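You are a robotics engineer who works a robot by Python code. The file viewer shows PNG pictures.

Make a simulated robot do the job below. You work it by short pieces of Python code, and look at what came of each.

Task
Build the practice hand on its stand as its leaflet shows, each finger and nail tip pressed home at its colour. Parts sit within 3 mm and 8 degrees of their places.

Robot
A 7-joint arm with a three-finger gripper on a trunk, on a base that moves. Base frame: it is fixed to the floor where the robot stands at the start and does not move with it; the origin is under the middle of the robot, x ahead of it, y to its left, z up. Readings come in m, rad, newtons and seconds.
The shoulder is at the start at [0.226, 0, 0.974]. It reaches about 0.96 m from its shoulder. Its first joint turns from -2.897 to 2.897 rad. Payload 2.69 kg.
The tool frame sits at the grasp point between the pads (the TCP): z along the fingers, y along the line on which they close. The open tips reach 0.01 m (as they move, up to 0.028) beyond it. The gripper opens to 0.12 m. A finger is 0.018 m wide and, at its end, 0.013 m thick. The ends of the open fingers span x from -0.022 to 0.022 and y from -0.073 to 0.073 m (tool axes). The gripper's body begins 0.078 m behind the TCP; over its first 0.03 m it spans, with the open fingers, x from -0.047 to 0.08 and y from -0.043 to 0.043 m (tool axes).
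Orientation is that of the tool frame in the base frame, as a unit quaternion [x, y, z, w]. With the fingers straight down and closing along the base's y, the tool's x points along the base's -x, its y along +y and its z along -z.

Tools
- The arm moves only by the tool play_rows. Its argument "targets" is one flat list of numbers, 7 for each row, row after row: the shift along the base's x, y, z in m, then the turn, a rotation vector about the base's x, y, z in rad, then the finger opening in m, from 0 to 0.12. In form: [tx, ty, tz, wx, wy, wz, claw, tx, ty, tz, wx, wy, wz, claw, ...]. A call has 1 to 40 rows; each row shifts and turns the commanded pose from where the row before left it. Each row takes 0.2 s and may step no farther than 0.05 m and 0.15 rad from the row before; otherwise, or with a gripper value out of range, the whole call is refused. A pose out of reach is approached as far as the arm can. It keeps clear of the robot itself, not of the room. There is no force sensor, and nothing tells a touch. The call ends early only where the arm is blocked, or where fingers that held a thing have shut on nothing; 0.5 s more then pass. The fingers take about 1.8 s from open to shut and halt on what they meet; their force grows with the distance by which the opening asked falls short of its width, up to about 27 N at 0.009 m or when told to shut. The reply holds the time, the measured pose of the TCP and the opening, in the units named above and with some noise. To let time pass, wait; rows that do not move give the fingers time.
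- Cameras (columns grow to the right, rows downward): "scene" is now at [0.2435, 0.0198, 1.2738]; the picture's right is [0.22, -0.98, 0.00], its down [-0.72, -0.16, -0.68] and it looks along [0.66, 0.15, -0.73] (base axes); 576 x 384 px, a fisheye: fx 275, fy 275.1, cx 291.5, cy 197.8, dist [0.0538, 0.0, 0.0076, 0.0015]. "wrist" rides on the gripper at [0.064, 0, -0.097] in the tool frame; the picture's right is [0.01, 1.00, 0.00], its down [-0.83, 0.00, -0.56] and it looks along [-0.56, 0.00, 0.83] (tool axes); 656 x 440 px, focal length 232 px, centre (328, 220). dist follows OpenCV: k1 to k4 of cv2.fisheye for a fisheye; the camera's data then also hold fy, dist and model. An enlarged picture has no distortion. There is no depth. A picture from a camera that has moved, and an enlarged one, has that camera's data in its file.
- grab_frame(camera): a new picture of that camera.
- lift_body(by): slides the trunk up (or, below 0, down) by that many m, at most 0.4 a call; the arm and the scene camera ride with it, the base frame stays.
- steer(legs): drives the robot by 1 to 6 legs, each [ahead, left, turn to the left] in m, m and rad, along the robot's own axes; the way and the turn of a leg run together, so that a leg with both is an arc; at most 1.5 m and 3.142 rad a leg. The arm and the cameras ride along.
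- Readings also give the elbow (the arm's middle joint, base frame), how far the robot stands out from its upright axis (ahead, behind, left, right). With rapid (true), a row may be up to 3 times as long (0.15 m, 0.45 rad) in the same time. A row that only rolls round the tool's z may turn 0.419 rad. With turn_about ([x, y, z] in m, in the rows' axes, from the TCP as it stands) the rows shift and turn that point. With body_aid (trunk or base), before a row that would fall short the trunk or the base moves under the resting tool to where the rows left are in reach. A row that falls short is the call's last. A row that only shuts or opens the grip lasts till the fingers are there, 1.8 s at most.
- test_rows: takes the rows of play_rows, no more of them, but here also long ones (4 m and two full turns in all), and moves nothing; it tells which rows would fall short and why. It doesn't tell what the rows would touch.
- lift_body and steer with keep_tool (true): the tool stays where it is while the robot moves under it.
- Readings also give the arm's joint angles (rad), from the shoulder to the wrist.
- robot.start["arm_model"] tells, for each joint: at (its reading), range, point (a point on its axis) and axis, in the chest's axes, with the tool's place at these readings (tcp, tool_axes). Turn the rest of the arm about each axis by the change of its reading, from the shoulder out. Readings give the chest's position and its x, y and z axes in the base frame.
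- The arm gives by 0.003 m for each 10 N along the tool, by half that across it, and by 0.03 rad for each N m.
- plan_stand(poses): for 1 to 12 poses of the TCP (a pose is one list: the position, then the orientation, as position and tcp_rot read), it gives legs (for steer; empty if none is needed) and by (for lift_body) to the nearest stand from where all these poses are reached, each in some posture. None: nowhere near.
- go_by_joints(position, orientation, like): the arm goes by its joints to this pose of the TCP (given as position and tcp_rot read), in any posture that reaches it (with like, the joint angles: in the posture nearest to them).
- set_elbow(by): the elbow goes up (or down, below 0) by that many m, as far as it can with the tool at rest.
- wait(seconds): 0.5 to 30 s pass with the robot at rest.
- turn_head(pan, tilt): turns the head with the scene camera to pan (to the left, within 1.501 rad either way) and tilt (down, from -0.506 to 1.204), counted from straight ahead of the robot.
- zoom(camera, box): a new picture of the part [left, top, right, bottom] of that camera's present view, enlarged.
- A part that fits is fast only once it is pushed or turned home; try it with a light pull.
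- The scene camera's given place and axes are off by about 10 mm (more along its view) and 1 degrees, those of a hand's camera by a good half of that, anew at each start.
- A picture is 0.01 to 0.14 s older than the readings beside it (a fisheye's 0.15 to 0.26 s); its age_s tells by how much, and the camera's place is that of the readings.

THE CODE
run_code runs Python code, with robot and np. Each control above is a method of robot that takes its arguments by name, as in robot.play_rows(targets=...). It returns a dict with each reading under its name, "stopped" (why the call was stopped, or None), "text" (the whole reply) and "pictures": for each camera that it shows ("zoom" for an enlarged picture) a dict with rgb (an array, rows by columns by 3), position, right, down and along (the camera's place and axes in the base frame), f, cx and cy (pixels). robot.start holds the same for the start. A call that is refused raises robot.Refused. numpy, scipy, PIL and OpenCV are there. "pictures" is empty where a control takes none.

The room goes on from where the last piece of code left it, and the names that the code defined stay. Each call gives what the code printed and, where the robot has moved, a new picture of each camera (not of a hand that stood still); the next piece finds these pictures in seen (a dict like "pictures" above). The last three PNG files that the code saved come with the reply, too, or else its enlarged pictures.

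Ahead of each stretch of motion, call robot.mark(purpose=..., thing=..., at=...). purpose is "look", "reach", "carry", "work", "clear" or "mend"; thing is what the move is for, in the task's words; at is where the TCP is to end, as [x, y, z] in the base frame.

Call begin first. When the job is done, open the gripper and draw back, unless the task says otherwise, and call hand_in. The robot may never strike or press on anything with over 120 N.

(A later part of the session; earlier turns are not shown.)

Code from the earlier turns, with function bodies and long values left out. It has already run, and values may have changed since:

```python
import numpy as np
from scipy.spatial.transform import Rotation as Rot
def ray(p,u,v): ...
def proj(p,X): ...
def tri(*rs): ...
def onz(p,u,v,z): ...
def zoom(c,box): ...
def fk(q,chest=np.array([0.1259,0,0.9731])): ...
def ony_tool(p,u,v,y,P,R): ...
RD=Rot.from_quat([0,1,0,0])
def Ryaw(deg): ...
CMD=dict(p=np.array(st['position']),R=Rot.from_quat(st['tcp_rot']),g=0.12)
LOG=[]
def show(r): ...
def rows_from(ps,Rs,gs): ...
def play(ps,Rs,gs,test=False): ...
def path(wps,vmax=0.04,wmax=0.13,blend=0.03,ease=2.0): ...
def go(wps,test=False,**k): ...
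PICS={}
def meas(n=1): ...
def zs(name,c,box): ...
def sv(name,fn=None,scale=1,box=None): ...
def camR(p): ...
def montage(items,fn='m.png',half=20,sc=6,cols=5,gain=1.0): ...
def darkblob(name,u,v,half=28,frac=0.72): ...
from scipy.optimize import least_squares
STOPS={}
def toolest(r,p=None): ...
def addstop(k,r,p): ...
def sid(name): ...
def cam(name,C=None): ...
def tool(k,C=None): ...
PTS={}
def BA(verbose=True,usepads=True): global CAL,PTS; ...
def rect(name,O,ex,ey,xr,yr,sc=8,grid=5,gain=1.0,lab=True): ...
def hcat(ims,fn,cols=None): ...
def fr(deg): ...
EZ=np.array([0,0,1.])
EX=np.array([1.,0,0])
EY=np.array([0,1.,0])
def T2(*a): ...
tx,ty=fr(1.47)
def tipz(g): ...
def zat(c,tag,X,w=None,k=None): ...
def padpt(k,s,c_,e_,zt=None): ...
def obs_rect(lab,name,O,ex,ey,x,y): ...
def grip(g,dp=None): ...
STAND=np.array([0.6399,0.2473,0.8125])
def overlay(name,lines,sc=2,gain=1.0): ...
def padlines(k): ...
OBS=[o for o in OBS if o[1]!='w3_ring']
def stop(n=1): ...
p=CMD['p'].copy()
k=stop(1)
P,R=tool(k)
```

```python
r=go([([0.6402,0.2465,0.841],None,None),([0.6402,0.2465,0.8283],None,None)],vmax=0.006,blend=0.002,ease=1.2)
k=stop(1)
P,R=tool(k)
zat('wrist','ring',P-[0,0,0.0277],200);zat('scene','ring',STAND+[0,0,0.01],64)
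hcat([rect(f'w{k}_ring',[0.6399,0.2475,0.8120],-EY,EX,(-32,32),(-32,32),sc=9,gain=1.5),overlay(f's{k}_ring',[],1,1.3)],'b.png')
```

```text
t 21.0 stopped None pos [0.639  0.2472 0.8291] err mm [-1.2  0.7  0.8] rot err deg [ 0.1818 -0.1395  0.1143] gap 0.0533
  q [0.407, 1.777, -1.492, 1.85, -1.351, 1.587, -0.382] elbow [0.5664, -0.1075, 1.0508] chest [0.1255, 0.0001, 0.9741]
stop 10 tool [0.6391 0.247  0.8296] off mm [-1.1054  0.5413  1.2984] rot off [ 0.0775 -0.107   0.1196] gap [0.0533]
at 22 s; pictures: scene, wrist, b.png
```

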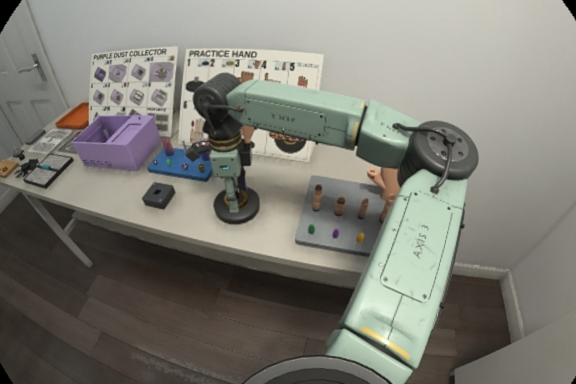

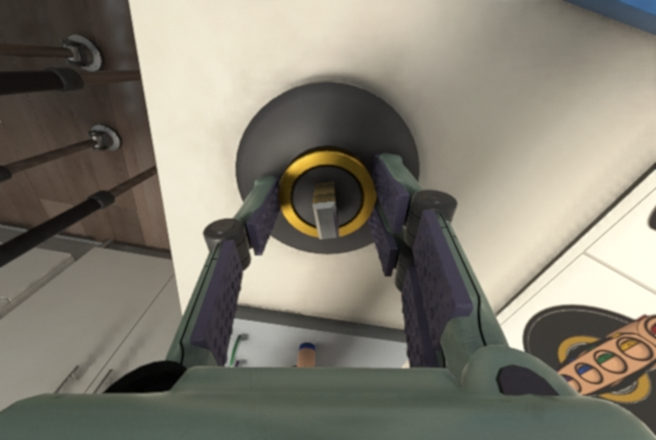

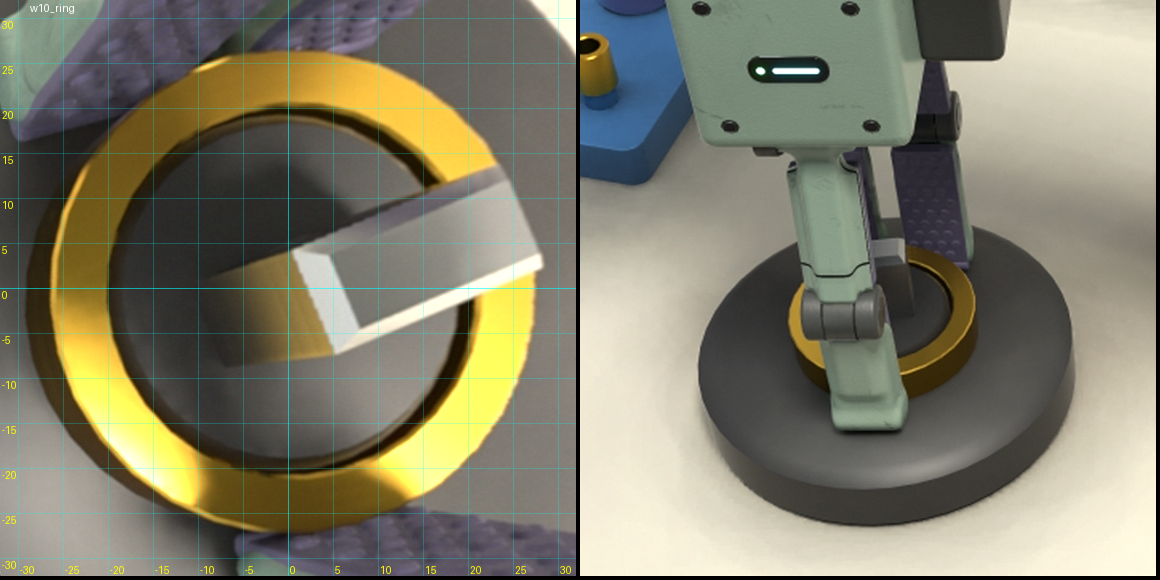

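```python
robot.mark(purpose='clear',thing='wrist ring',at=[0.6402,0.2465,0.8283])
r=grip(0.062)
PALM=np.array([0.7522,-0.1101,0.7948])
robot.mark(purpose='reach',thing='palm',at=[0.7517,-0.1098,0.902])
r=go([([0.6402,0.2465,0.915],None,None),([0.7517,-0.1098,0.985],Ryaw(-88.5),0.052),([0.7517,-0.1098,0.902],None,None)],vmax=0.035,blend=0.035,ease=2.5)
k=stop(1)
P,R=tool(k)
zat('wrist','palm',PALM+[0,0.01,0.10],330);zat('scene','palm',PALM+[0,0.01,0.08],80);zat('scene','stand',STAND,64)
hcat([rect(f'w{k}_palm',PALM+[0,0,0.12],-ty,tx,(-55,15),(-30,30),sc=9),overlay(f's{k}_stand',[],1,1.3)],'b.png')
sv(f's{k}_palm');sv(f'w{k}_palm',scale=1.5)
```

```text
t 22.3 stopped None pos [0.6405 0.2462 0.8282] err mm [ 0.3 -0.3 -0.1] rot err deg [0.     0.     0.1143] gap 0.0623
  q [0.407, 1.777, -1.494, 1.85, -1.353, 1.587, -0.382] elbow [0.5655, -0.105, 1.0524] chest [0.1256, -0.0002, 0.974]
t 26.4 stopped None pos [ 0.7515 -0.1099  0.9015] err mm [-0.2 -0.1 -0.5] rot err deg [ 0.0778  0.2441 -0.0413] gap 0.053
  q [1.018, 1.817, -1.401, 1.56, -1.319, 1.74, -1.011] elbow [0.4386, -0.2769, 1.0695] chest [0.1266, -0.0013, 0.9748]
stop 11 tool [ 0.7515 -0.1119  0.9029] off mm [-0.1514 -2.0993  0.8861] rot off [ 0.1046  0.1028 -0.1119] gap [0.053]
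at 27 s; pictures: scene, wrist, b.png, s11_palm.png, w11_palm.png
```

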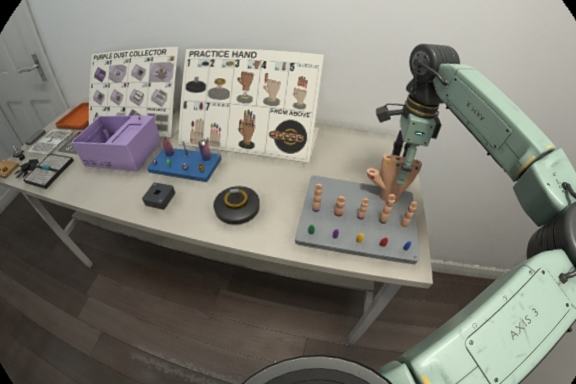

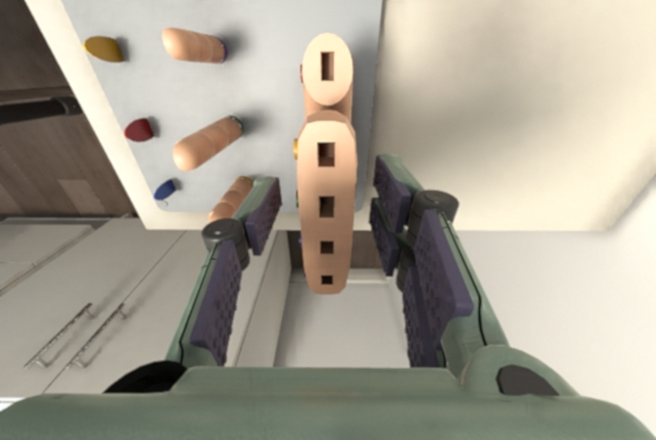

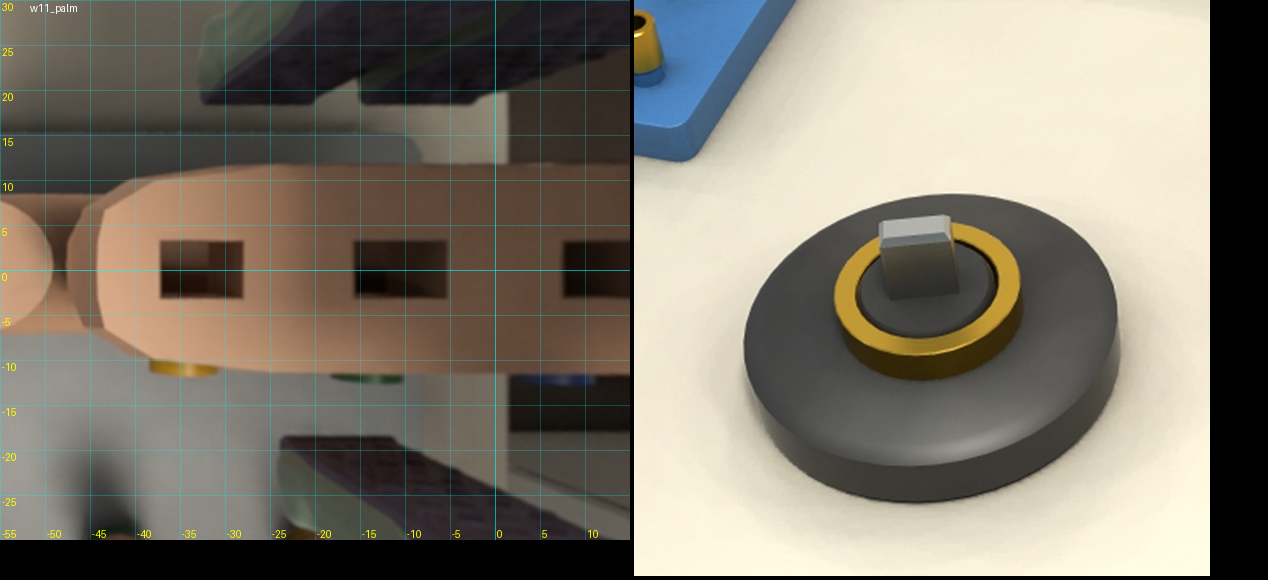

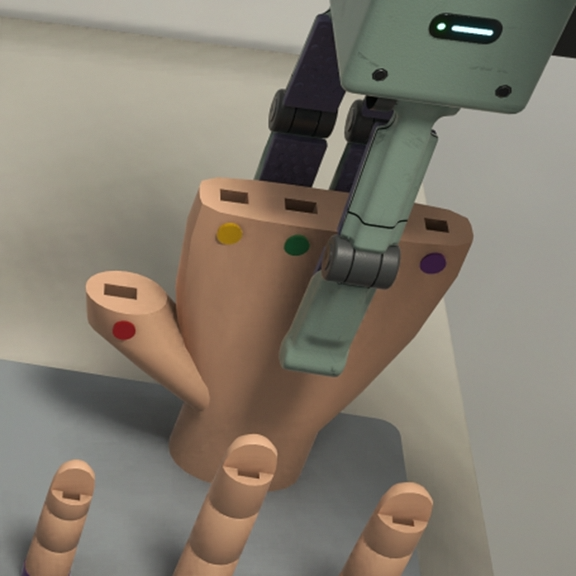

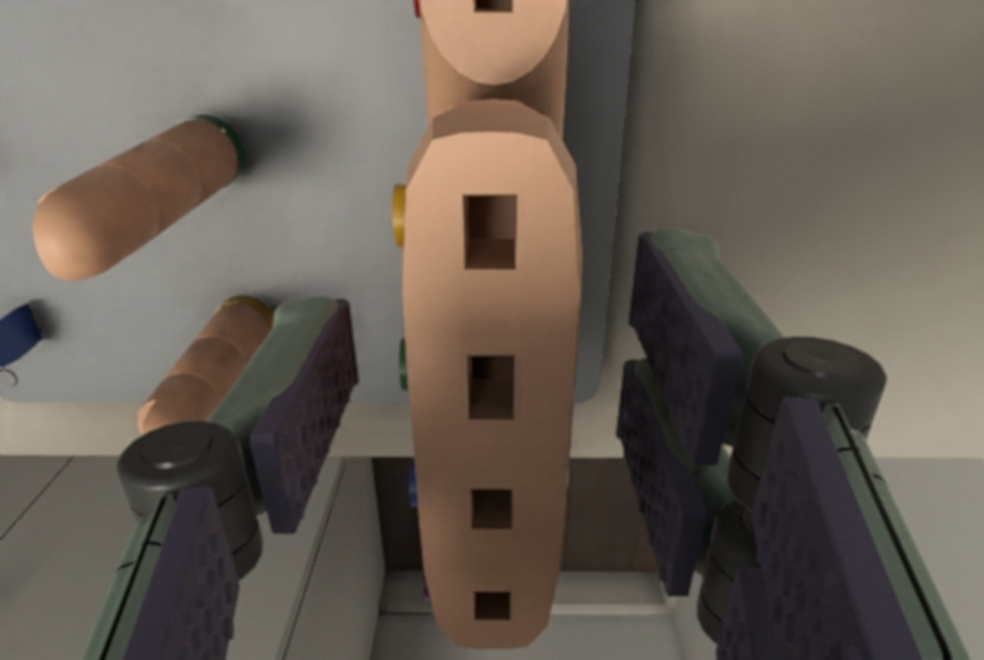

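```python
print(LOG[-1][1]['text'])
for P,R in STOPS[k]['e']: print((P-CMD['p'])*1000)
for c_,r in LOG: print(r['time'],r['chest position'],r['chest axes'][2],r['chest axes'][0],r['robot x, y, heading'],r['trunk travel left (down, up)'],(np.array(r['position'])-c_['p'])*1000)
for n in ['s0_palm','s2_tray','s5_fall','s9_ring','s10_ring','s11_palm']: print(n,PICS[n]['position'],PICS[n]['along'],PICS[n]['right'])
zat('wrist','thumb',PTS['kr'],200)
for l in ['kr','ky','kg','kb','kp']:
    for n in ['s11_palm','w11_palm' if l!='kr' else 'w11_thumb']:
        if n[0]=='s' and l=='kb': continue
        uv=proj(cam(n),PTS[l])[0];b=darkblob(n,*uv,half=70 if n=='w11_thumb' else 40 if n[0]=='w' else 22,frac=0.8);print(l,n,uv,np.array(b)-uv)
```

```text
time: 26.9
position: [0.7512, -0.1114, 0.9025]
tcp_rot: [0.698, 0.716, 0.0, -0.002]
finger_gap: 0.053
joint angles: [1.018, 1.819, -1.4, 1.559, -1.318, 1.74, -1.011]
elbow: [0.4386, -0.2769, 1.0695]
trunk travel left (down, up): [-0.551, 0.062]
robot x, y, heading: [-0.0013, 0.0026, 0.002]
stands out: [0.802, 0.306, 0.306, 0.347]
chest position: [0.1266, -0.0013, 0.9748]
chest axes: [[1.0, 0.0, 0.0], [0.0, 1.0, 0.0], [0.0, 0.0, 1.0]]
head pan, tilt: [0.222, 0.824]
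[-0.5 -1.6  0.5]
[ 0.2149 -2.3613  0.6585]
[-0.3506 -2.2132  0.6548]
2.5 [0.1259, 0.0001, 0.9731] [0.0, -0.0001, 1.0] [1.0, 0.0, 0.0] [-0.0013, 0.0026, 0.002] [-0.551, 0.062] [-0.7  0.8 -0.2]
4.7 [0.1259, -0.0, 0.9736] [0.0, -0.0001, 1.0] [1.0, 0.0, 0.0] [-0.0013, 0.0026, 0.002] [-0.551, 0.062] [ 0.2 -0.7  0.5]
7.0 [0.1259, 0.0001, 0.9736] [0.0, 0.0, 1.0] [1.0, 0.0, 0.0] [-0.0013, 0.0026, 0.002] [-0.551, 0.062] [ 0.4 -0.6  0.9]
7.6 [0.1259, 0.0001, 0.9736] [0.0, 0.0, 1.0] [1.0, 0.0, 0.0] [-0.0013, 0.0026, 0.002] [-0.551, 0.062] [1.8 0.4 0.7]
10.1 [0.1259, -0.0001, 0.9736] [0.0, -0.0002, 1.0] [1.0, -0.0001, 0.0] [-0.0013, 0.0025, 0.002] [-0.551, 0.062] [ 18.1 -42.2  56.8]
12.1 [0.1259, 0.0001, 0.9736] [0.0001, 0.0, 1.0] [1.0, 0.0, -0.0001] [-0.0013, 0.0026, 0.002] [-0.551, 0.062] [ 0.2  2.  -0.2]
12.7 [0.1259, 0.0001, 0.9736] [0.0, 0.0, 1.0] [1.0, 0.0, 0.0] [-0.0013, 0.0026, 0.002] [-0.551, 0.062] [0.1 2.  0.3]
13.2 [0.1259, 0.0001, 0.9736] [0.0, 0.0, 1.0] [1.0, 0.0, 0.0] [-0.0013, 0.0026, 0.002] [-0.551, 0.062] [0.1 2.  0.3]
14.4 [0.1258, 0.0001, 0.9736] [-0.0002, 0.0, 1.0] [1.0, 0.0, 0.0002] [-0.0013, 0.0026, 0.002] [-0.551, 0.062] [ 0.9  0.1 -0.6]
14.9 [0.1258, 0.0001, 0.9736] [-0.0002, 0.0, 1.0] [1.0, 0.0, 0.0002] [-0.0013, 0.0026, 0.002] [-0.551, 0.062] [ 0.9  0.1 -0.6]
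16.2 [0.1259, 0.0001, 0.9736] [0.0, 0.0, 1.0] [1.0, 0.0, 0.0] [-0.0013, 0.0026, 0.002] [-0.551, 0.062] [-0.1  1.  -0.4]
16.7 [0.1259, 0.0001, 0.9736] [0.0, 0.0, 1.0] [1.0, 0.0, 0.0] [-0.0013, 0.0026, 0.002] [-0.551, 0.062] [ 0.   1.  -0.8]
19.4 [0.1259, 0.0001, 0.9736] [0.0, 0.0, 1.0] [1.0, 0.0, 0.0] [-0.0013, 0.0026, 0.002] [-0.551, 0.062] [-0.5  0.8 -0.8]
19.9 [0.1259, 0.0001, 0.9736] [0.0, 0.0, 1.0] [1.0, 0.0, 0.0] [-0.0013, 0.0026, 0.002] [-0.551, 0.062] [-0.4  0.8 -1.1]
21.0 [0.1255, 0.0001, 0.9741] [-0.0001, 0.0001, 1.0] [1.0, 0.0002, 0.0001] [-0.0013, 0.0026, 0.002] [-0.551, 0.062] [-1.2  0.7  0.8]
21.5 [0.1255, -0.0, 0.974] [-0.0002, 0.0001, 1.0] [1.0, 0.0001, 0.0002] [-0.0013, 0.0026, 0.002] [-0.551, 0.062] [-1.2  0.7  0.8]
22.3 [0.1256, -0.0002, 0.974] [0.0, 0.0, 1.0] [1.0, -0.0001, 0.0] [-0.0013, 0.0026, 0.002] [-0.551, 0.062] [ 0.3 -0.3 -0.1]
26.4 [0.1266, -0.0013, 0.9748] [0.0001, 0.0, 1.0] [1.0, 0.0, -0.0001] [-0.0013, 0.0026, 0.002] [-0.551, 0.062] [-0.2 -0.1 -0.5]
26.9 [0.1266, -0.0013, 0.9748] [0.0, 0.0, 1.0] [1.0, 0.0, 0.0] [-0.0013, 0.0026, 0.002] [-0.551, 0.062] [-0.5 -1.6  0.5]
s0_palm [0.2435 0.0198 1.2738] [ 0.663   0.1495 -0.7336] [ 0.2199 -0.9755  0.    ]
s2_tray [0.2436 0.0196 1.2743] [ 0.6629  0.1496 -0.7336] [ 0.2199 -0.9755 -0.0002]
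s5_fall [0.2435 0.0194 1.2744] [ 0.663   0.1495 -0.7335] [ 0.2198 -0.9755 -0.0002]
s9_ring [0.2435 0.0198 1.2743] [ 0.6629  0.1495 -0.7336] [ 0.2199 -0.9755  0.    ]
s10_ring [0.2433 0.0199 1.2744] [ 0.6631  0.1494 -0.7335] [ 0.22   -0.9755  0.0002]
s11_palm [0.2435 0.0198 1.2752] [ 0.663   0.1495 -0.7336] [ 0.2199 -0.9755  0.    ]
kr s11_palm [120.1331 290.9382] [0.1314 0.2301]
kr w11_thumb [328.2667 215.3743] [0.6225 1.2389]
ky s11_palm [233.6518 196.1704] [ 7.0739 -2.7991]
ky w11_palm [325.5439 152.5475] [ 4.9601 11.4671]
kg s11_palm [300.3266 205.6345] [ 2.8257 -7.5471]
kg w11_palm [326.379  256.6448] [1.6436 1.6119]
kb w11_palm [327.0098 337.5602] [0.5738 1.2855]
kp s11_palm [435.7367 224.8714] [ 0.1124 -0.1705]
kp w11_palm [327.4429 402.3001] [0.8496 0.7503]
at 27 s; pictures: 122_zoom.png
```

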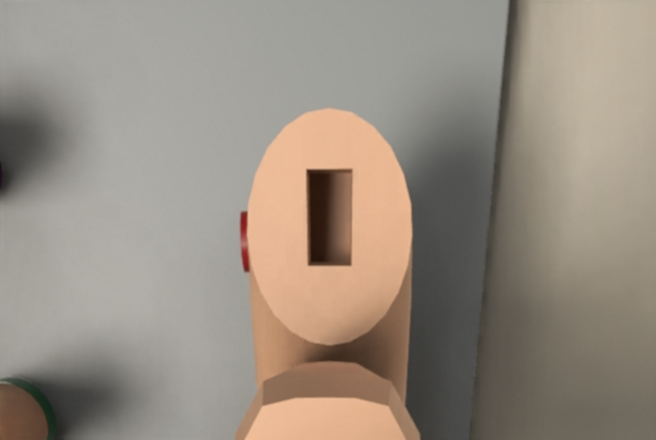

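```python
OBS+=[('kr','w11_thumb',329.4,216.3),('ky','w11_palm',326.3,154.3),('kg','w11_palm',327.0,258.2),('kb','w11_palm',327.5,338.85),('kp','w11_palm',328.1,403.05)]
BA(verbose=True)
r=grip(0.014)
k=stop(1)
zat('wrist','palm',PALM+[0,0.01,0.10],330);zat('wrist','thumb',PTS['kr'],200);zat('scene','palm',PALM+[0,0.01,0.06],80)
hcat([overlay(f'w{k}_palm',[],1),overlay(f's{k}_palm',[],1)],'a.png')
```

```text
cost 14.788016653174479 164 w [-2.6767  2.0758  0.8507] [0.3821 0.2115 0.2771] sd [0.3678 0.2323 0.8491] [0.092  0.0596 0.055 ]
s [ 3.8024  5.4094 -5.4883] [-0.7176 -1.0517  1.1391] sd [1.3195 1.3948 1.5406] [0.0906 0.1599 0.1116]
pads [-0.025   0.2223  0.1839] {'0': np.float64(0.009949099412144604), '2': np.float64(0.021788650924545426), '3': np.float64(0.02538790793031904)}
0 [-0.0549  0.1263  0.0639] [ 0.0229 -0.0011  0.0051]
1 [ 0.1252 -0.3969 -0.1226] [-0.0339  0.004   0.0079]
11 [-0.0686  0.0566 -0.0671] [-0.0051  0.0014  0.0015]
2 [-0.2318  0.428   0.1176] [ 0.0229  0.0047 -0.0043]
3 [ 0.2647 -0.2747  0.0149] [-0.002  -0.0023 -0.0077]
5 [-0.0292  0.0479 -0.0022] [0.0011 0.0007 0.0001]
b1 [0.637  0.4821 0.804 ]
b2 [0.5901 0.4328 0.804 ]
kb [ 0.7526 -0.1212  0.915 ]
kg [ 0.752  -0.0992  0.915 ]
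kp [ 0.7532 -0.1433  0.9149]
kr [ 0.7507 -0.05    0.8671]
ky [ 0.7514 -0.0771  0.915 ]
peg [0.64   0.2474 0.8371]
ring [0.7385 0.0191 0.8063]
sc1 [0.7719 0.0856 0.7961]
sc2 [ 0.5874 -0.1691  0.7957]
t 27.9 stopped None pos [ 0.7514 -0.1106  0.9034] err mm [-0.3 -0.8  1.4] rot err deg [ 0.1599  0.1642 -0.0413] gap 0.0301
  q [1.019, 1.817, -1.401, 1.56, -1.319, 1.738, -1.011] elbow [0.4386, -0.2769, 1.0695] chest [0.1266, -0.0013, 0.9748]
stop 12 tool [ 0.7517 -0.1113  0.9026] off mm [ 0.0181 -1.5385  0.6463] rot off [ 0.0879  0.1114 -0.0976] gap [0.0301]
at 28 s; pictures: scene, wrist, a.png
```

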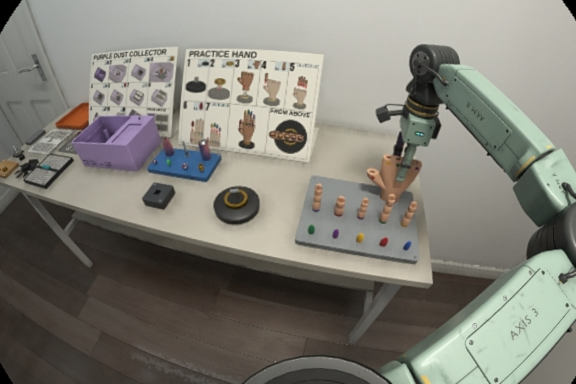

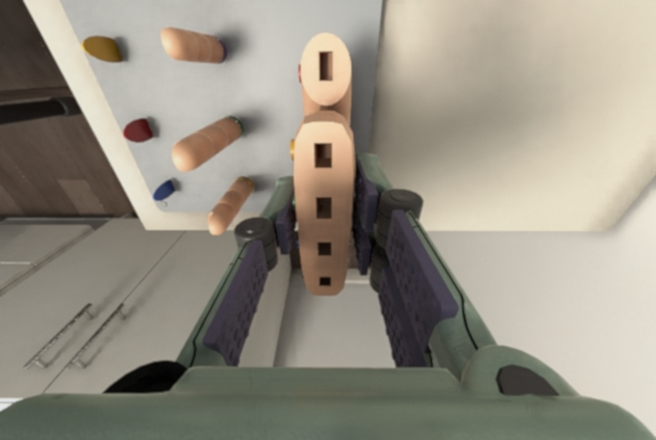

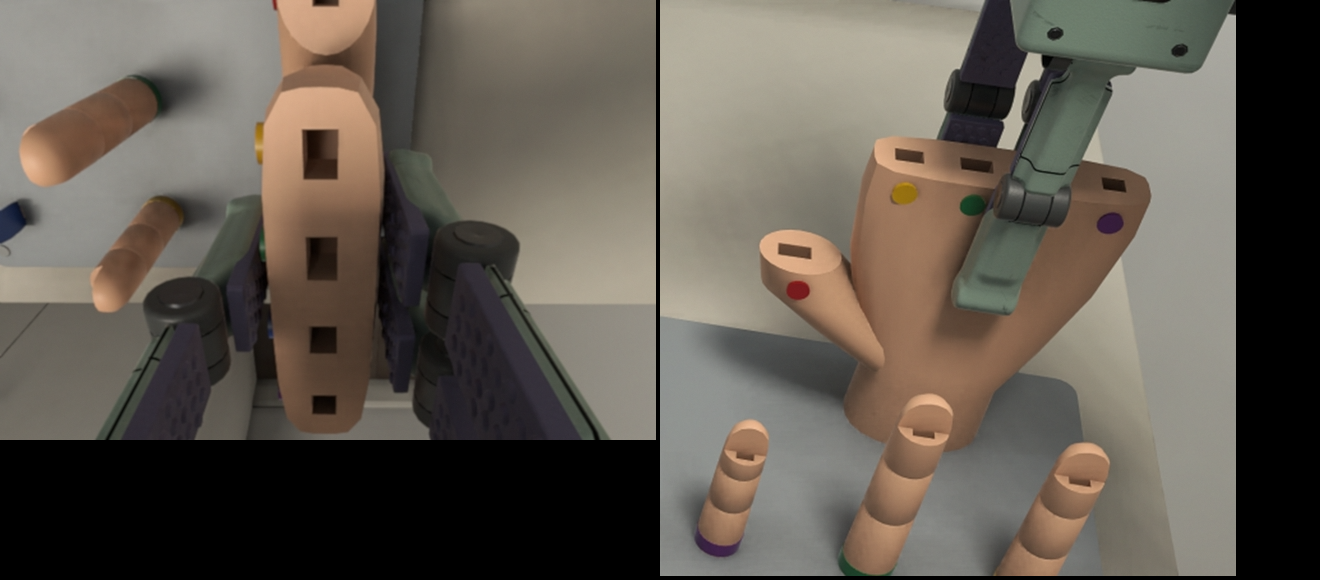

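```python
robot.mark(purpose='carry',thing='palm',at=[0.64,0.2474,0.921])
p=CMD['p'].copy()
r=go([([p[0],p[1],0.955],None,None)],vmax=0.014,ease=2.5)
k=stop(1)
P,R=tool(k)
zat('wrist','palm',P+[0,0.011,-0.007],330);zat('wrist','thumb',P+[0,0.061,-0.0355],200);zat('scene','palm',P+[0,0.01,-0.07],100)
hcat([overlay(f'w{k}_palm',[],1),overlay(f's{k}_palm',[],1)],'a.png')
def trect(name,O,ex,ey,xr,yr,**kw):
    P,R=tool(sid(name));return rect(name,P+R.apply(O),R.apply(ex),R.apply(ey),xr,yr,**kw)
hcat([trect(f'w{j}_palm',[0,0,-0.0123],-EX,EY,(-48,48),(-15,15),sc=12) for j in ['11','12',k]],'b.png',cols=1)
hcat([trect(f'w{j}_thumb',[0,0,0.0356],-EX,EY,(-80,-40),(-15,15),sc=11) for j in ['11','12',k]],'c.png')
```

```text
t 30.1 stopped None pos [ 0.7515 -0.1089  0.9559] err mm [-0.2  0.9  0.9] rot err deg [ 0.08    0.0821 -0.2034] gap 0.0301
  q [0.995, 1.887, -1.346, 1.484, -1.262, 1.812, -1.031] elbow [0.4422, -0.2639, 1.0945] chest [0.1267, -0.0013, 0.9748]
stop 13 tool [ 0.7516 -0.1096  0.9556] off mm [-0.131   0.1997  0.5724] rot off [ 0.098   0.0859 -0.1241] gap [0.0301]
at 31 s; pictures: scene, wrist, a.png, b.png, c.png
```

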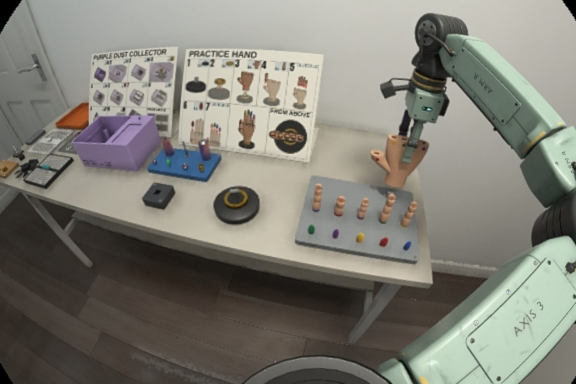

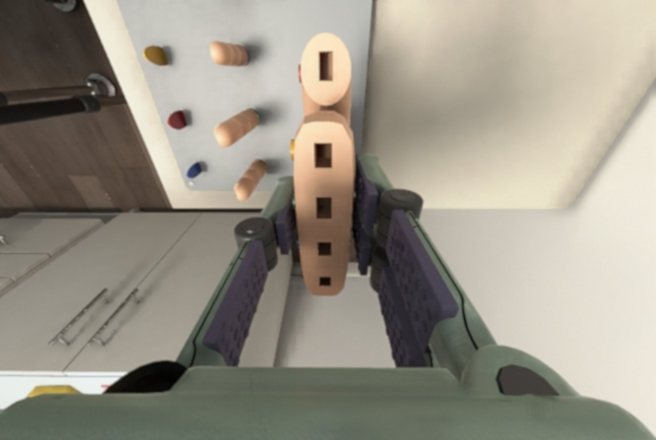

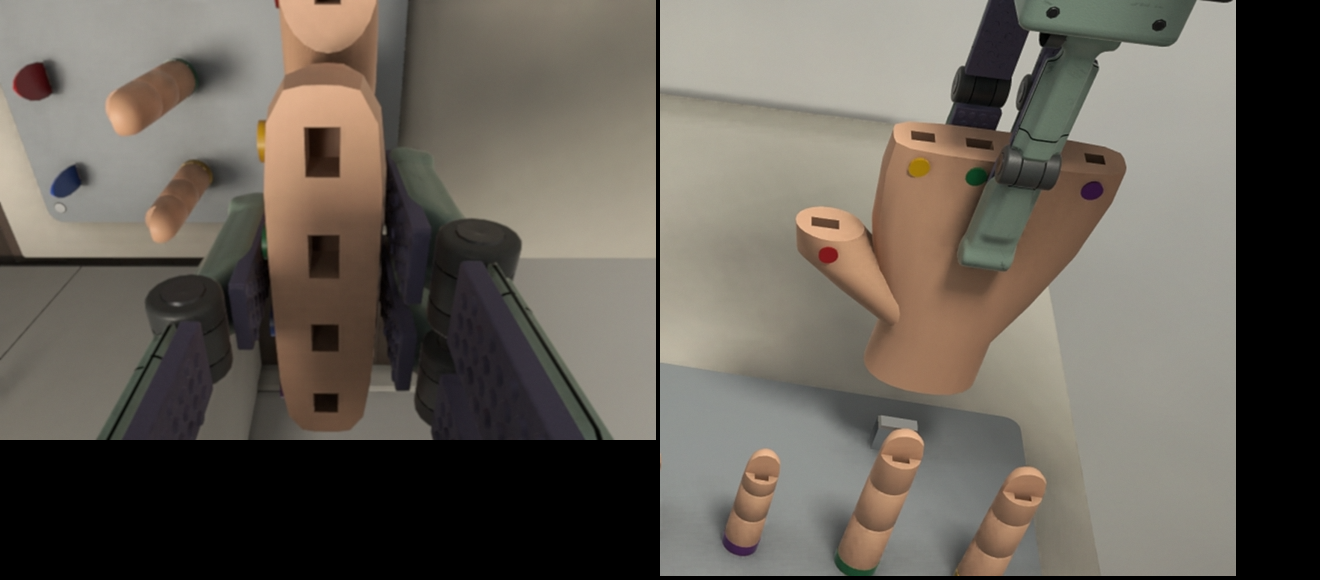

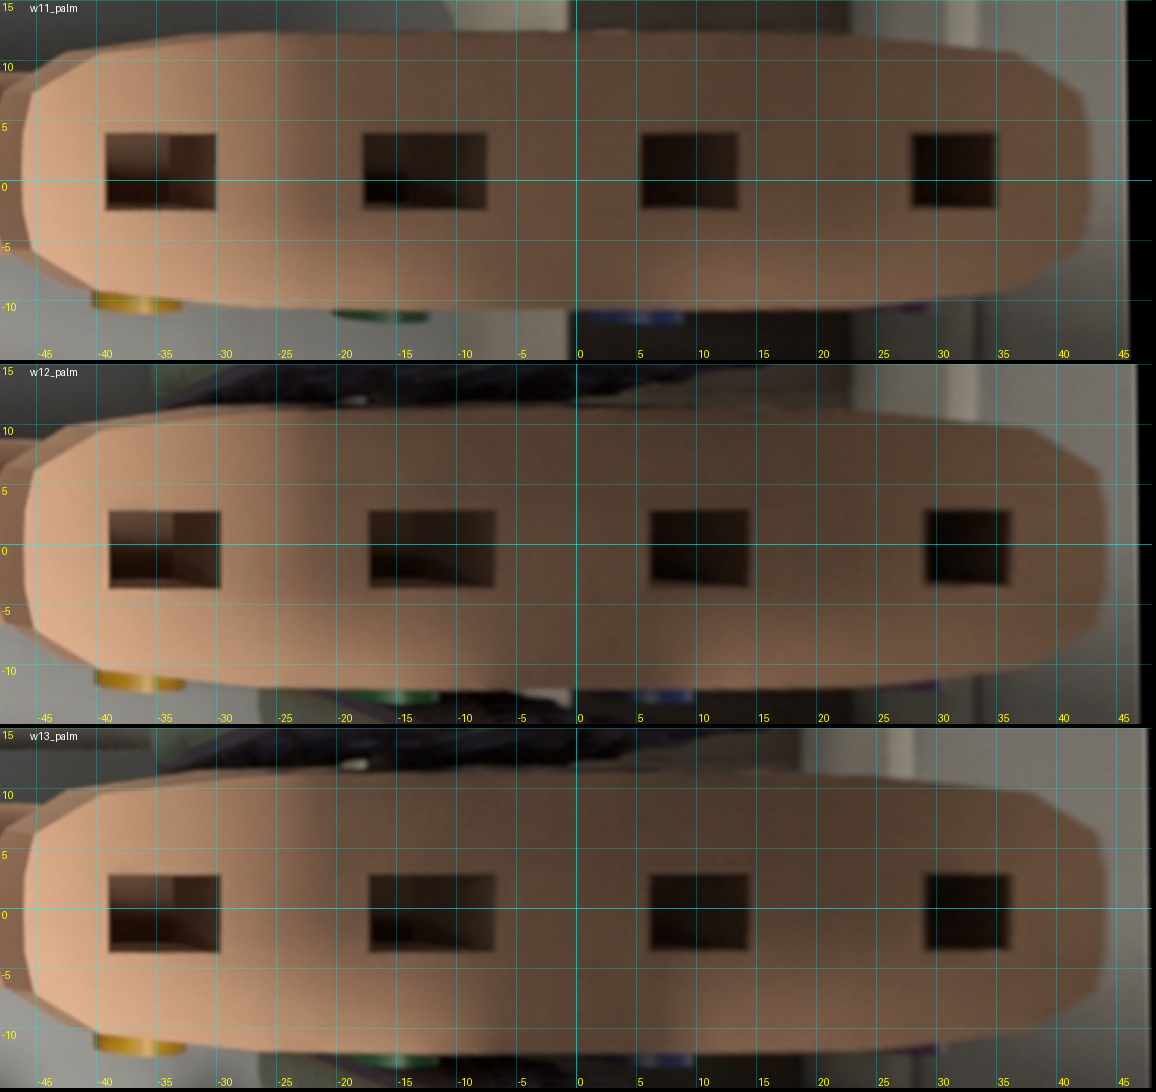

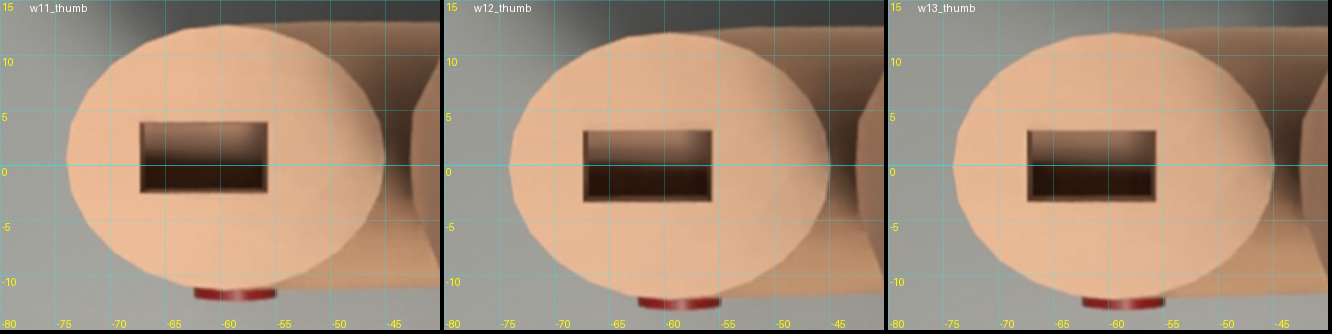

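```python
PM=dict(kr=[0,0.060,0.072],ky=[0,0.033,0.12],kg=[0,0.011,0.12],kb=[0,-0.011,0.12],kp=[0,-0.033,0.12])
def fitpose(obs,X0,yaw0,model=PM,prior=None):
    def res(x):
        Rm=Rot.from_rotvec(x[3:])*Rot.from_euler('z',yaw0,degrees=True)
        r=np.concatenate([proj(cam(n),x[:3]+Rm.apply(model[l]))[0]-[u,v] for l,n,u,v in obs])
        return r if prior is None else np.r_[r,x[3:5]/prior]
    s=least_squares(res,np.r_[X0,0,0,0],x_scale=0.001)
    return s.x[:3],Rot.from_rotvec(s.x[3:])*Rot.from_euler('z',yaw0,degrees=True),s.fun
def tuv(name,X):
    P,R=tool(sid(name));return tuple(proj(cam(name),P+R.apply(X))[0])
ob=[('ky','w13_palm')+tuv('w13_palm',[0.0343,-0.00042,-0.0123]),('kg','w13_palm')+tuv('w13_palm',[0.01205,-0.00038,-0.0123]),('kb','w13_palm')+tuv('w13_palm',[-0.0102,-0.00033,-0.0123]),('kp','w13_palm')+tuv('w13_palm',[-0.0325,-0.0003,-0.0123]),('kr','w13_thumb')+tuv('w13_thumb',[0.0615,-0.00008,0.0356])]
ob+=[('kr','s13_palm')+darkblob('s13_palm',165,223,20,0.7),('ky','s13_palm')+darkblob('s13_palm',263,136,18,0.65),('kp','s13_palm')+darkblob('s13_palm',435,159,16,0.65)]
X,Rp,f=fitpose(ob,PALM+[0,0,0.053],1.5);print(X,np.degrees(Rp.as_rotvec()),f)
P,R=tool('13');HP=R.inv().apply(X-P);HR=R.inv()*Rp;print(HP*1000)
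Rt=Rot.from_euler('z',22.9,degrees=True)*HR.inv()
Pt=np.array([0.64,0.2474,0.8125])-Rt.apply(HP);print(Pt,np.degrees((Rt*RD.inv()).as_rotvec()))
r=go([([0.748,-0.06,1.003],None,None),([0.72,0.10,1.003],Ryaw(-76),None),(Pt+[0,0,0.07],Rt,None),(Pt+[0,0,0.030],None,None)],vmax=0.025,blend=0.03,ease=3)
k=stop(1)
P,R=tool(k)
zat('wrist','palm',P+R.apply([0.011,0,0.007]),330);zat('wrist','thumb',P+R.apply([0.061,0,0.0355]),200);zat('scene','palm',P+[0,0.0,-0.06],110);zat('scene','peg',PTS['peg'],64);zat('wrist','stand',STAND,250)
hcat([overlay(f's{k}_palm',[],1),overlay(f's{k}_peg',[],1,1.4)],'a.png');sv(f'w{k}_stand',scale=1.5)
hcat([trect(f'w{j}_palm',[0,0,-0.0123],-EX,EY,(-48,48),(-15,15),sc=12) for j in ['13',k]],'b.png',cols=1)
```

```text
[ 0.7519 -0.108   0.8485] [ 0.1313 -0.355   1.4726] [-0.065   0.7283 -0.0715  0.2427 -0.1179 -0.0739 -0.0801 -0.4186 -0.1399  0.7653 -0.9182 -0.7169 -1.1442 -0.435  -1.6816 -0.137 ]
[  1.443    0.5631 107.0336]
[0.6408 0.2462 0.9195] [ -0.4042   0.2339 -67.1967]
t 35.1 stopped None pos [0.6414 0.2479 0.9494] err mm [ 0.622   1.6831 -0.1354] rot err deg [-0.0601  0.0492 -0.2147] gap 0.0301
  q [0.394, 1.979, -1.374, 1.7, -1.131, 1.702, -0.59] elbow [0.5405, -0.0928, 1.1243] chest [0.1267, -0.0012, 0.9748]
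stop 14 tool [0.6411 0.2472 0.9497] off mm [0.3245 0.9899 0.1494] rot off [ 0.0031 -0.0185 -0.1788] gap [0.0301]
at 36 s; pictures: scene, wrist, a.png, w14_stand.png, b.png
```

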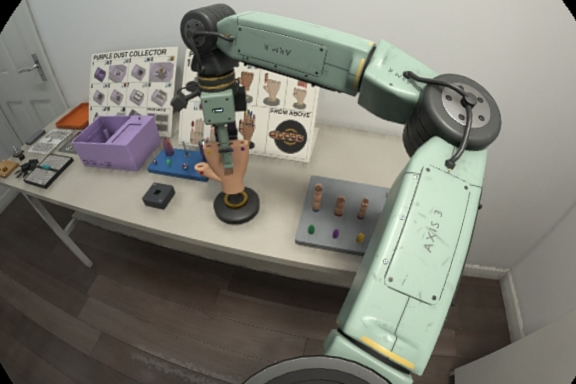

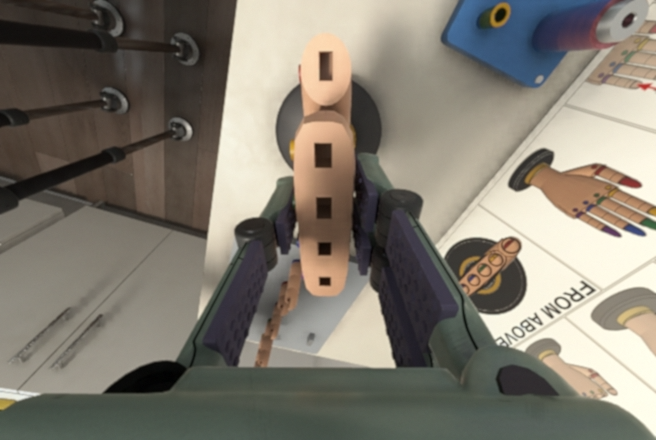

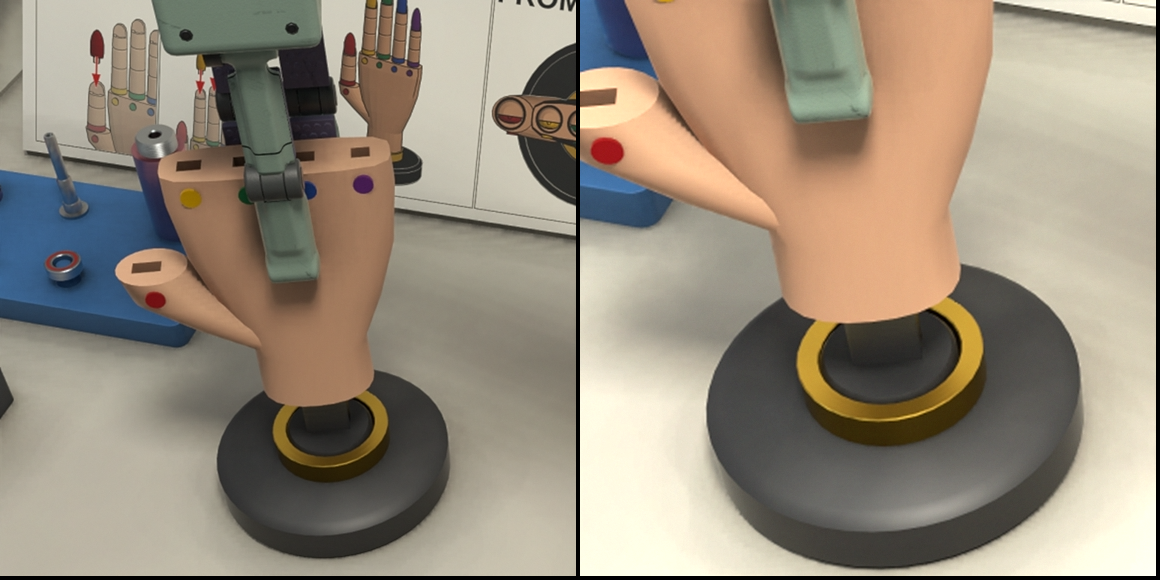

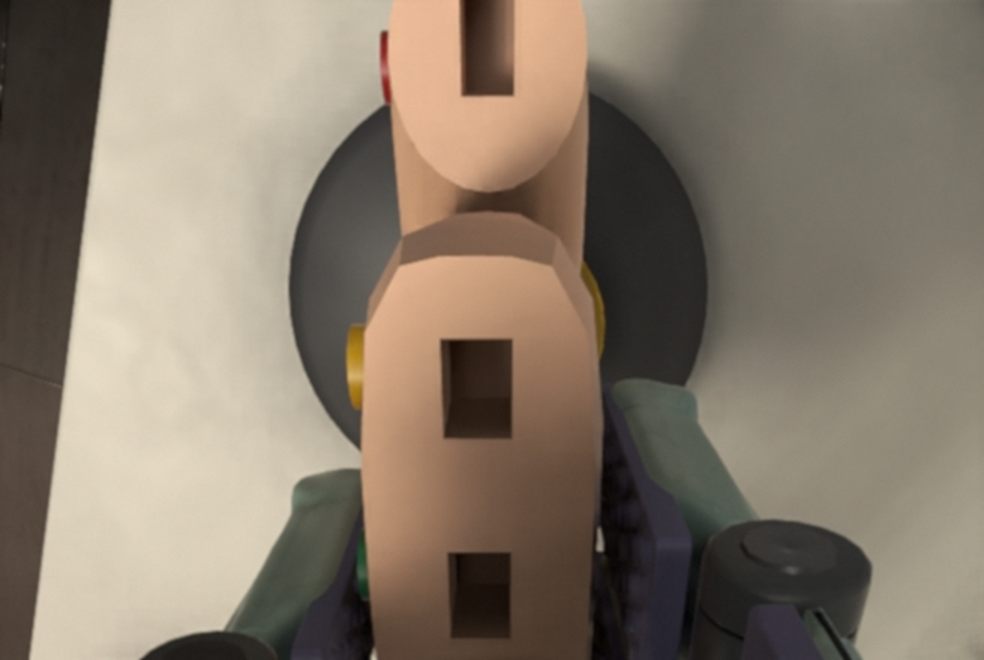

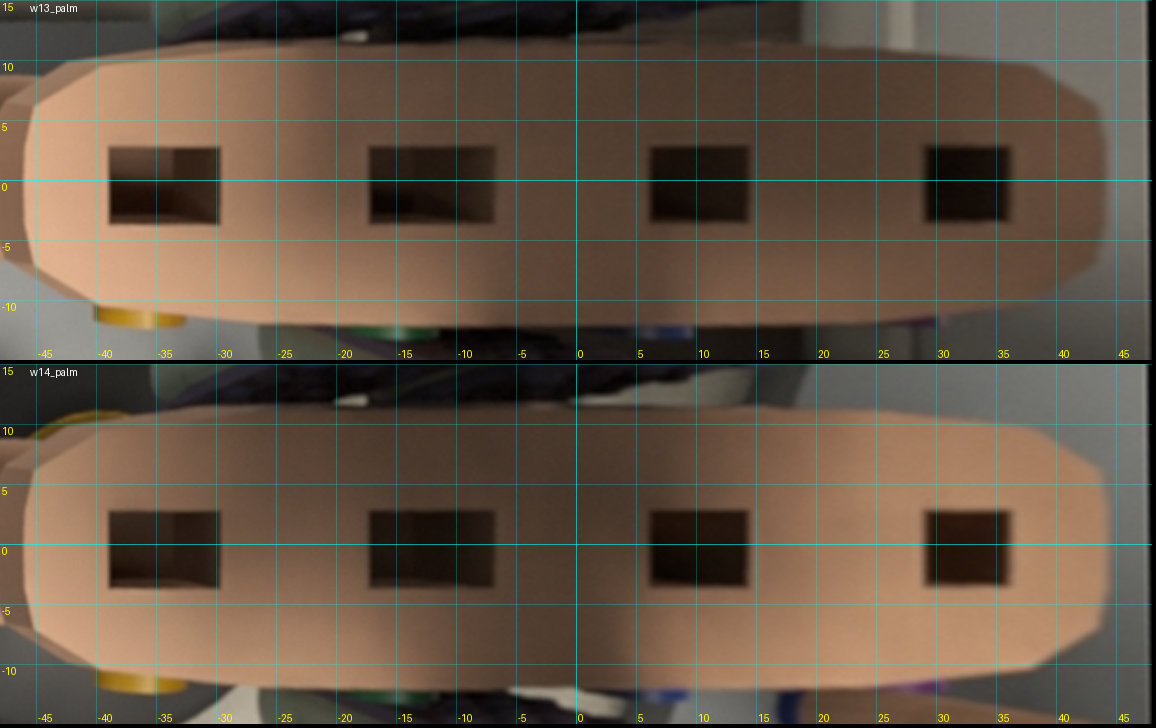

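```python
sx,sy=fr(22.9);STAND=np.array([0.64,0.2474,0.8125])
P,R=tool(k);B=P+R.apply(HP);print('bottom rel',(B-STAND)@sx*1000,(B-STAND)@sy*1000,B[2])
hcat([rect(f's{k}_peg',STAND,-sy,EZ,(-35,35),(-25,60),sc=8,gain=1.4),rect(f'w{k}_stand',[0.64,0.2474,0.799],-sy,sx,(-60,60),(-60,60),sc=6,gain=1.2)],'a.png')
```

```text
bottom rel 0.722599182315579 0.7781630851226067 0.8426492463440134
at 36 s; pictures: a.png
```

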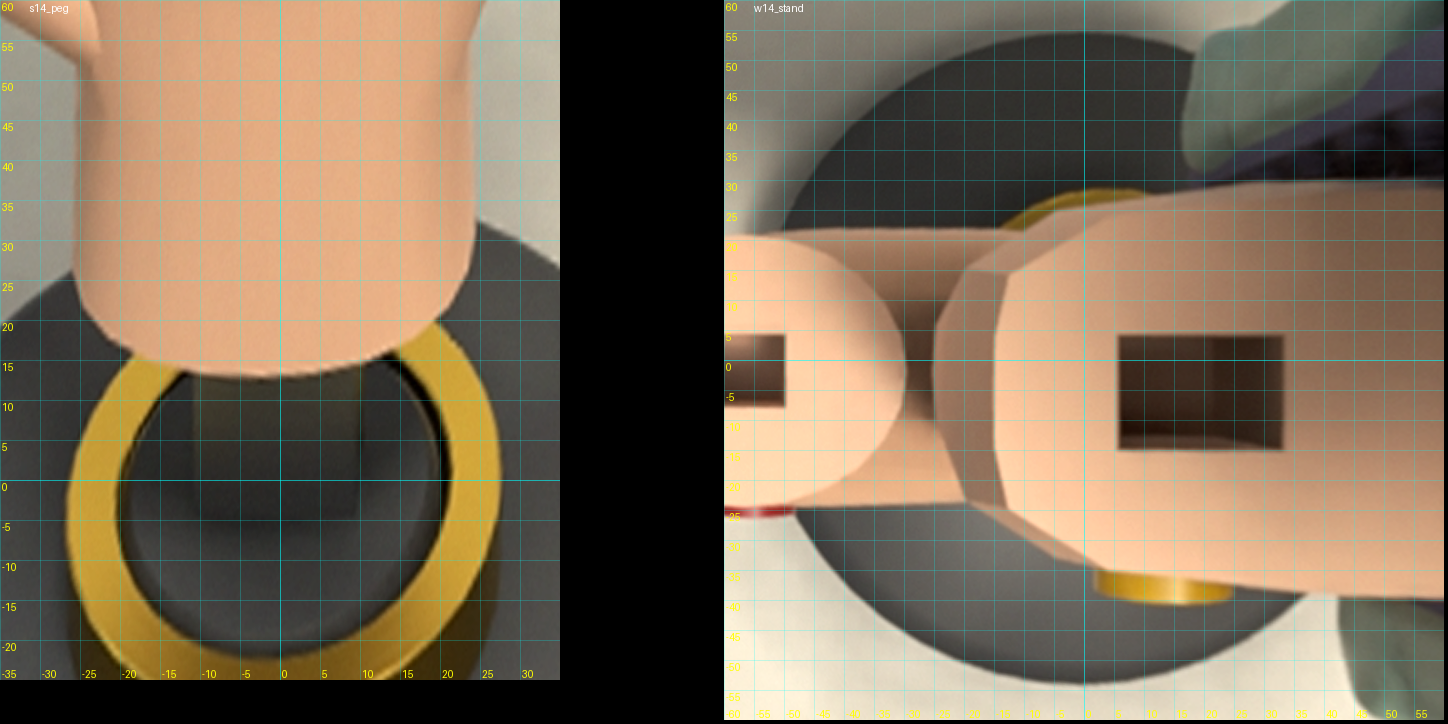

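```python
p=CMD['p']-0.0003*sx-0.0008*sy
robot.mark(purpose='work',thing='palm',at=[p[0],p[1],0.9155])
r=go([(p-[0,0,0.003],None,None),([p[0],p[1],0.9155],None,None)],vmax=0.005,blend=0.002,ease=1.5)
k=stop(1)
P,R=tool(k)
zat('wrist','palm',P+R.apply([0.011,0,0.007]),330);zat('scene','peg',PTS['peg'],64)
B=P+R.apply(HP);print('bottom rel',(B-STAND)@sx*1000,(B-STAND)@sy*1000,B[2])
hcat([rect(f's{k}_peg',STAND,-sy,EZ,(-35,35),(-45,40),sc=8,gain=1.4),overlay(f's{k}_peg',[],1,1.4)],'a.png')
hcat([trect(f'w{j}_palm',[0,0,-0.0123],-EX,EY,(-48,48),(-15,15),sc=12) for j in ['14',k]],'b.png',cols=1)
```

```text
t 37.7 stopped None pos [0.6403 0.2464 0.9191] err mm [-0.5129  1.0368  3.6   ] rot err deg [ 0.1308 -0.0776 -0.2151] gap 0.0301
  q [0.403, 1.941, -1.41, 1.745, -1.169, 1.656, -0.576] elbow [0.545, -0.1008, 1.1096] chest [0.1263, -0.0015, 0.9751]
stop 15 tool [0.6407 0.246  0.9195] off mm [-0.1414  0.679   4.0481] rot off [ 0.1378 -0.0468 -0.1173] gap [0.0301]
bottom rel 0.017756564129241002 0.08389993347066071 0.8125152330979093
at 38 s; pictures: scene, wrist, a.png, b.png
```

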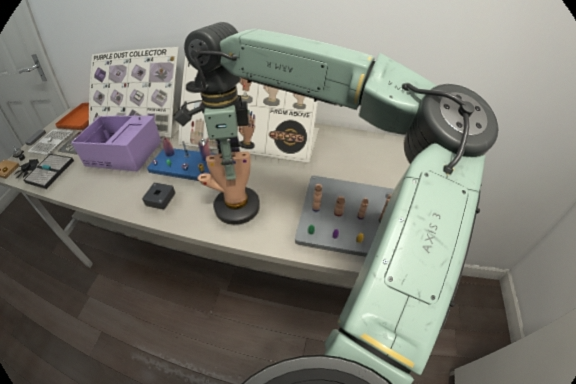

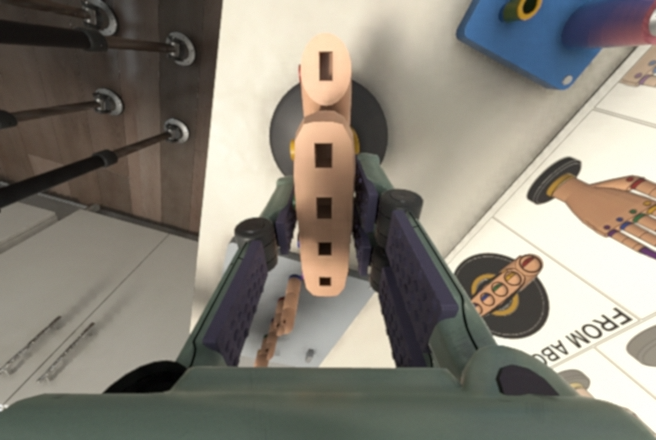

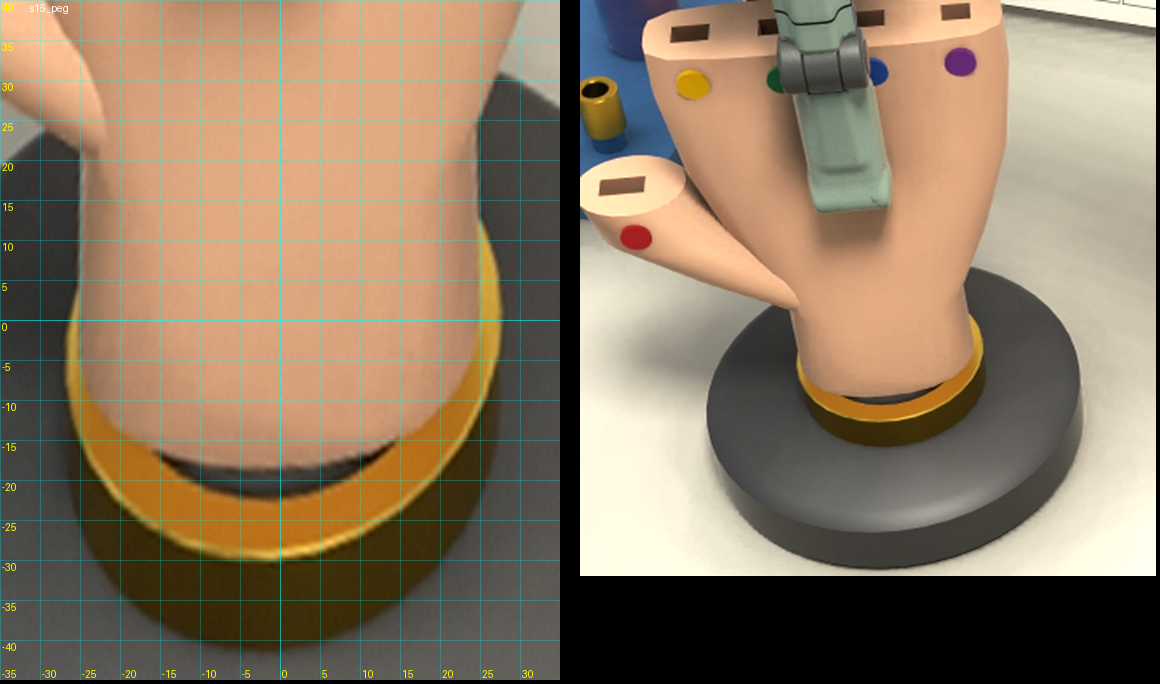

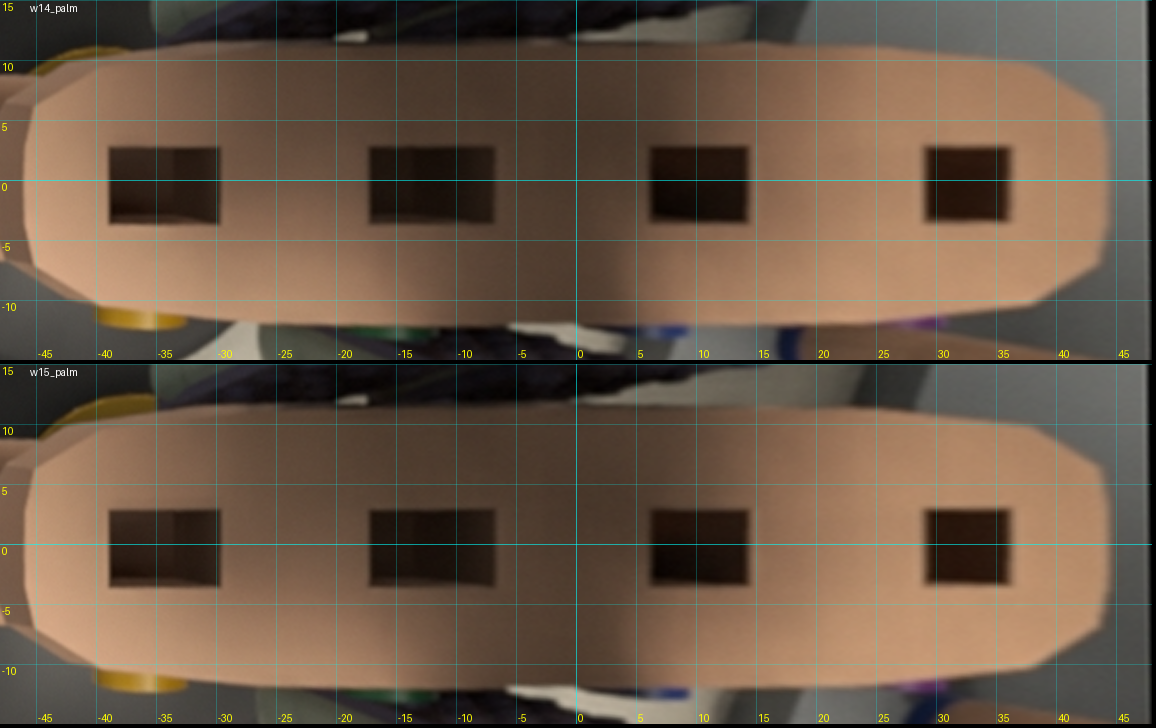

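```python
p=CMD['p'].copy()
robot.mark(purpose='work',thing='palm',at=[p[0],p[1],0.922])
r=go([([p[0],p[1],0.922],None,None)],vmax=0.005,ease=1)
k=stop(1)
P,R=tool(k)
zat('wrist','palm',P+R.apply([0.011,0,0.007]),330);zat('scene','peg',PTS['peg'],64)
B=P+R.apply(HP);print('bottom rel',(B-STAND)@sx*1000,(B-STAND)@sy*1000,B[2])
hcat([rect(f's{j}_peg',STAND,-sy,EZ,(-35,35),(-100,20),sc=8,gain=1.4) for j in ['15',k]],'a.png')
```

```text
t 39.1 stopped None pos [0.6403 0.2464 0.9191] err mm [-0.5129  1.0368 -2.9   ] rot err deg [ 0.1308 -0.0776 -0.2151] gap 0.0301
  q [0.405, 1.944, -1.408, 1.749, -1.168, 1.656, -0.574] elbow [0.5442, -0.098, 1.1123] chest [0.1269, -0.0012, 0.9745]
stop 16 tool [0.6408 0.246  0.9196] off mm [-0.0539  0.6315 -2.3898] rot off [ 0.1591 -0.0378 -0.1464] gap [0.0301]
bottom rel 0.08053086587652004 0.04939447310016144 0.8125779725429895
at 40 s; pictures: scene, wrist, a.png
```

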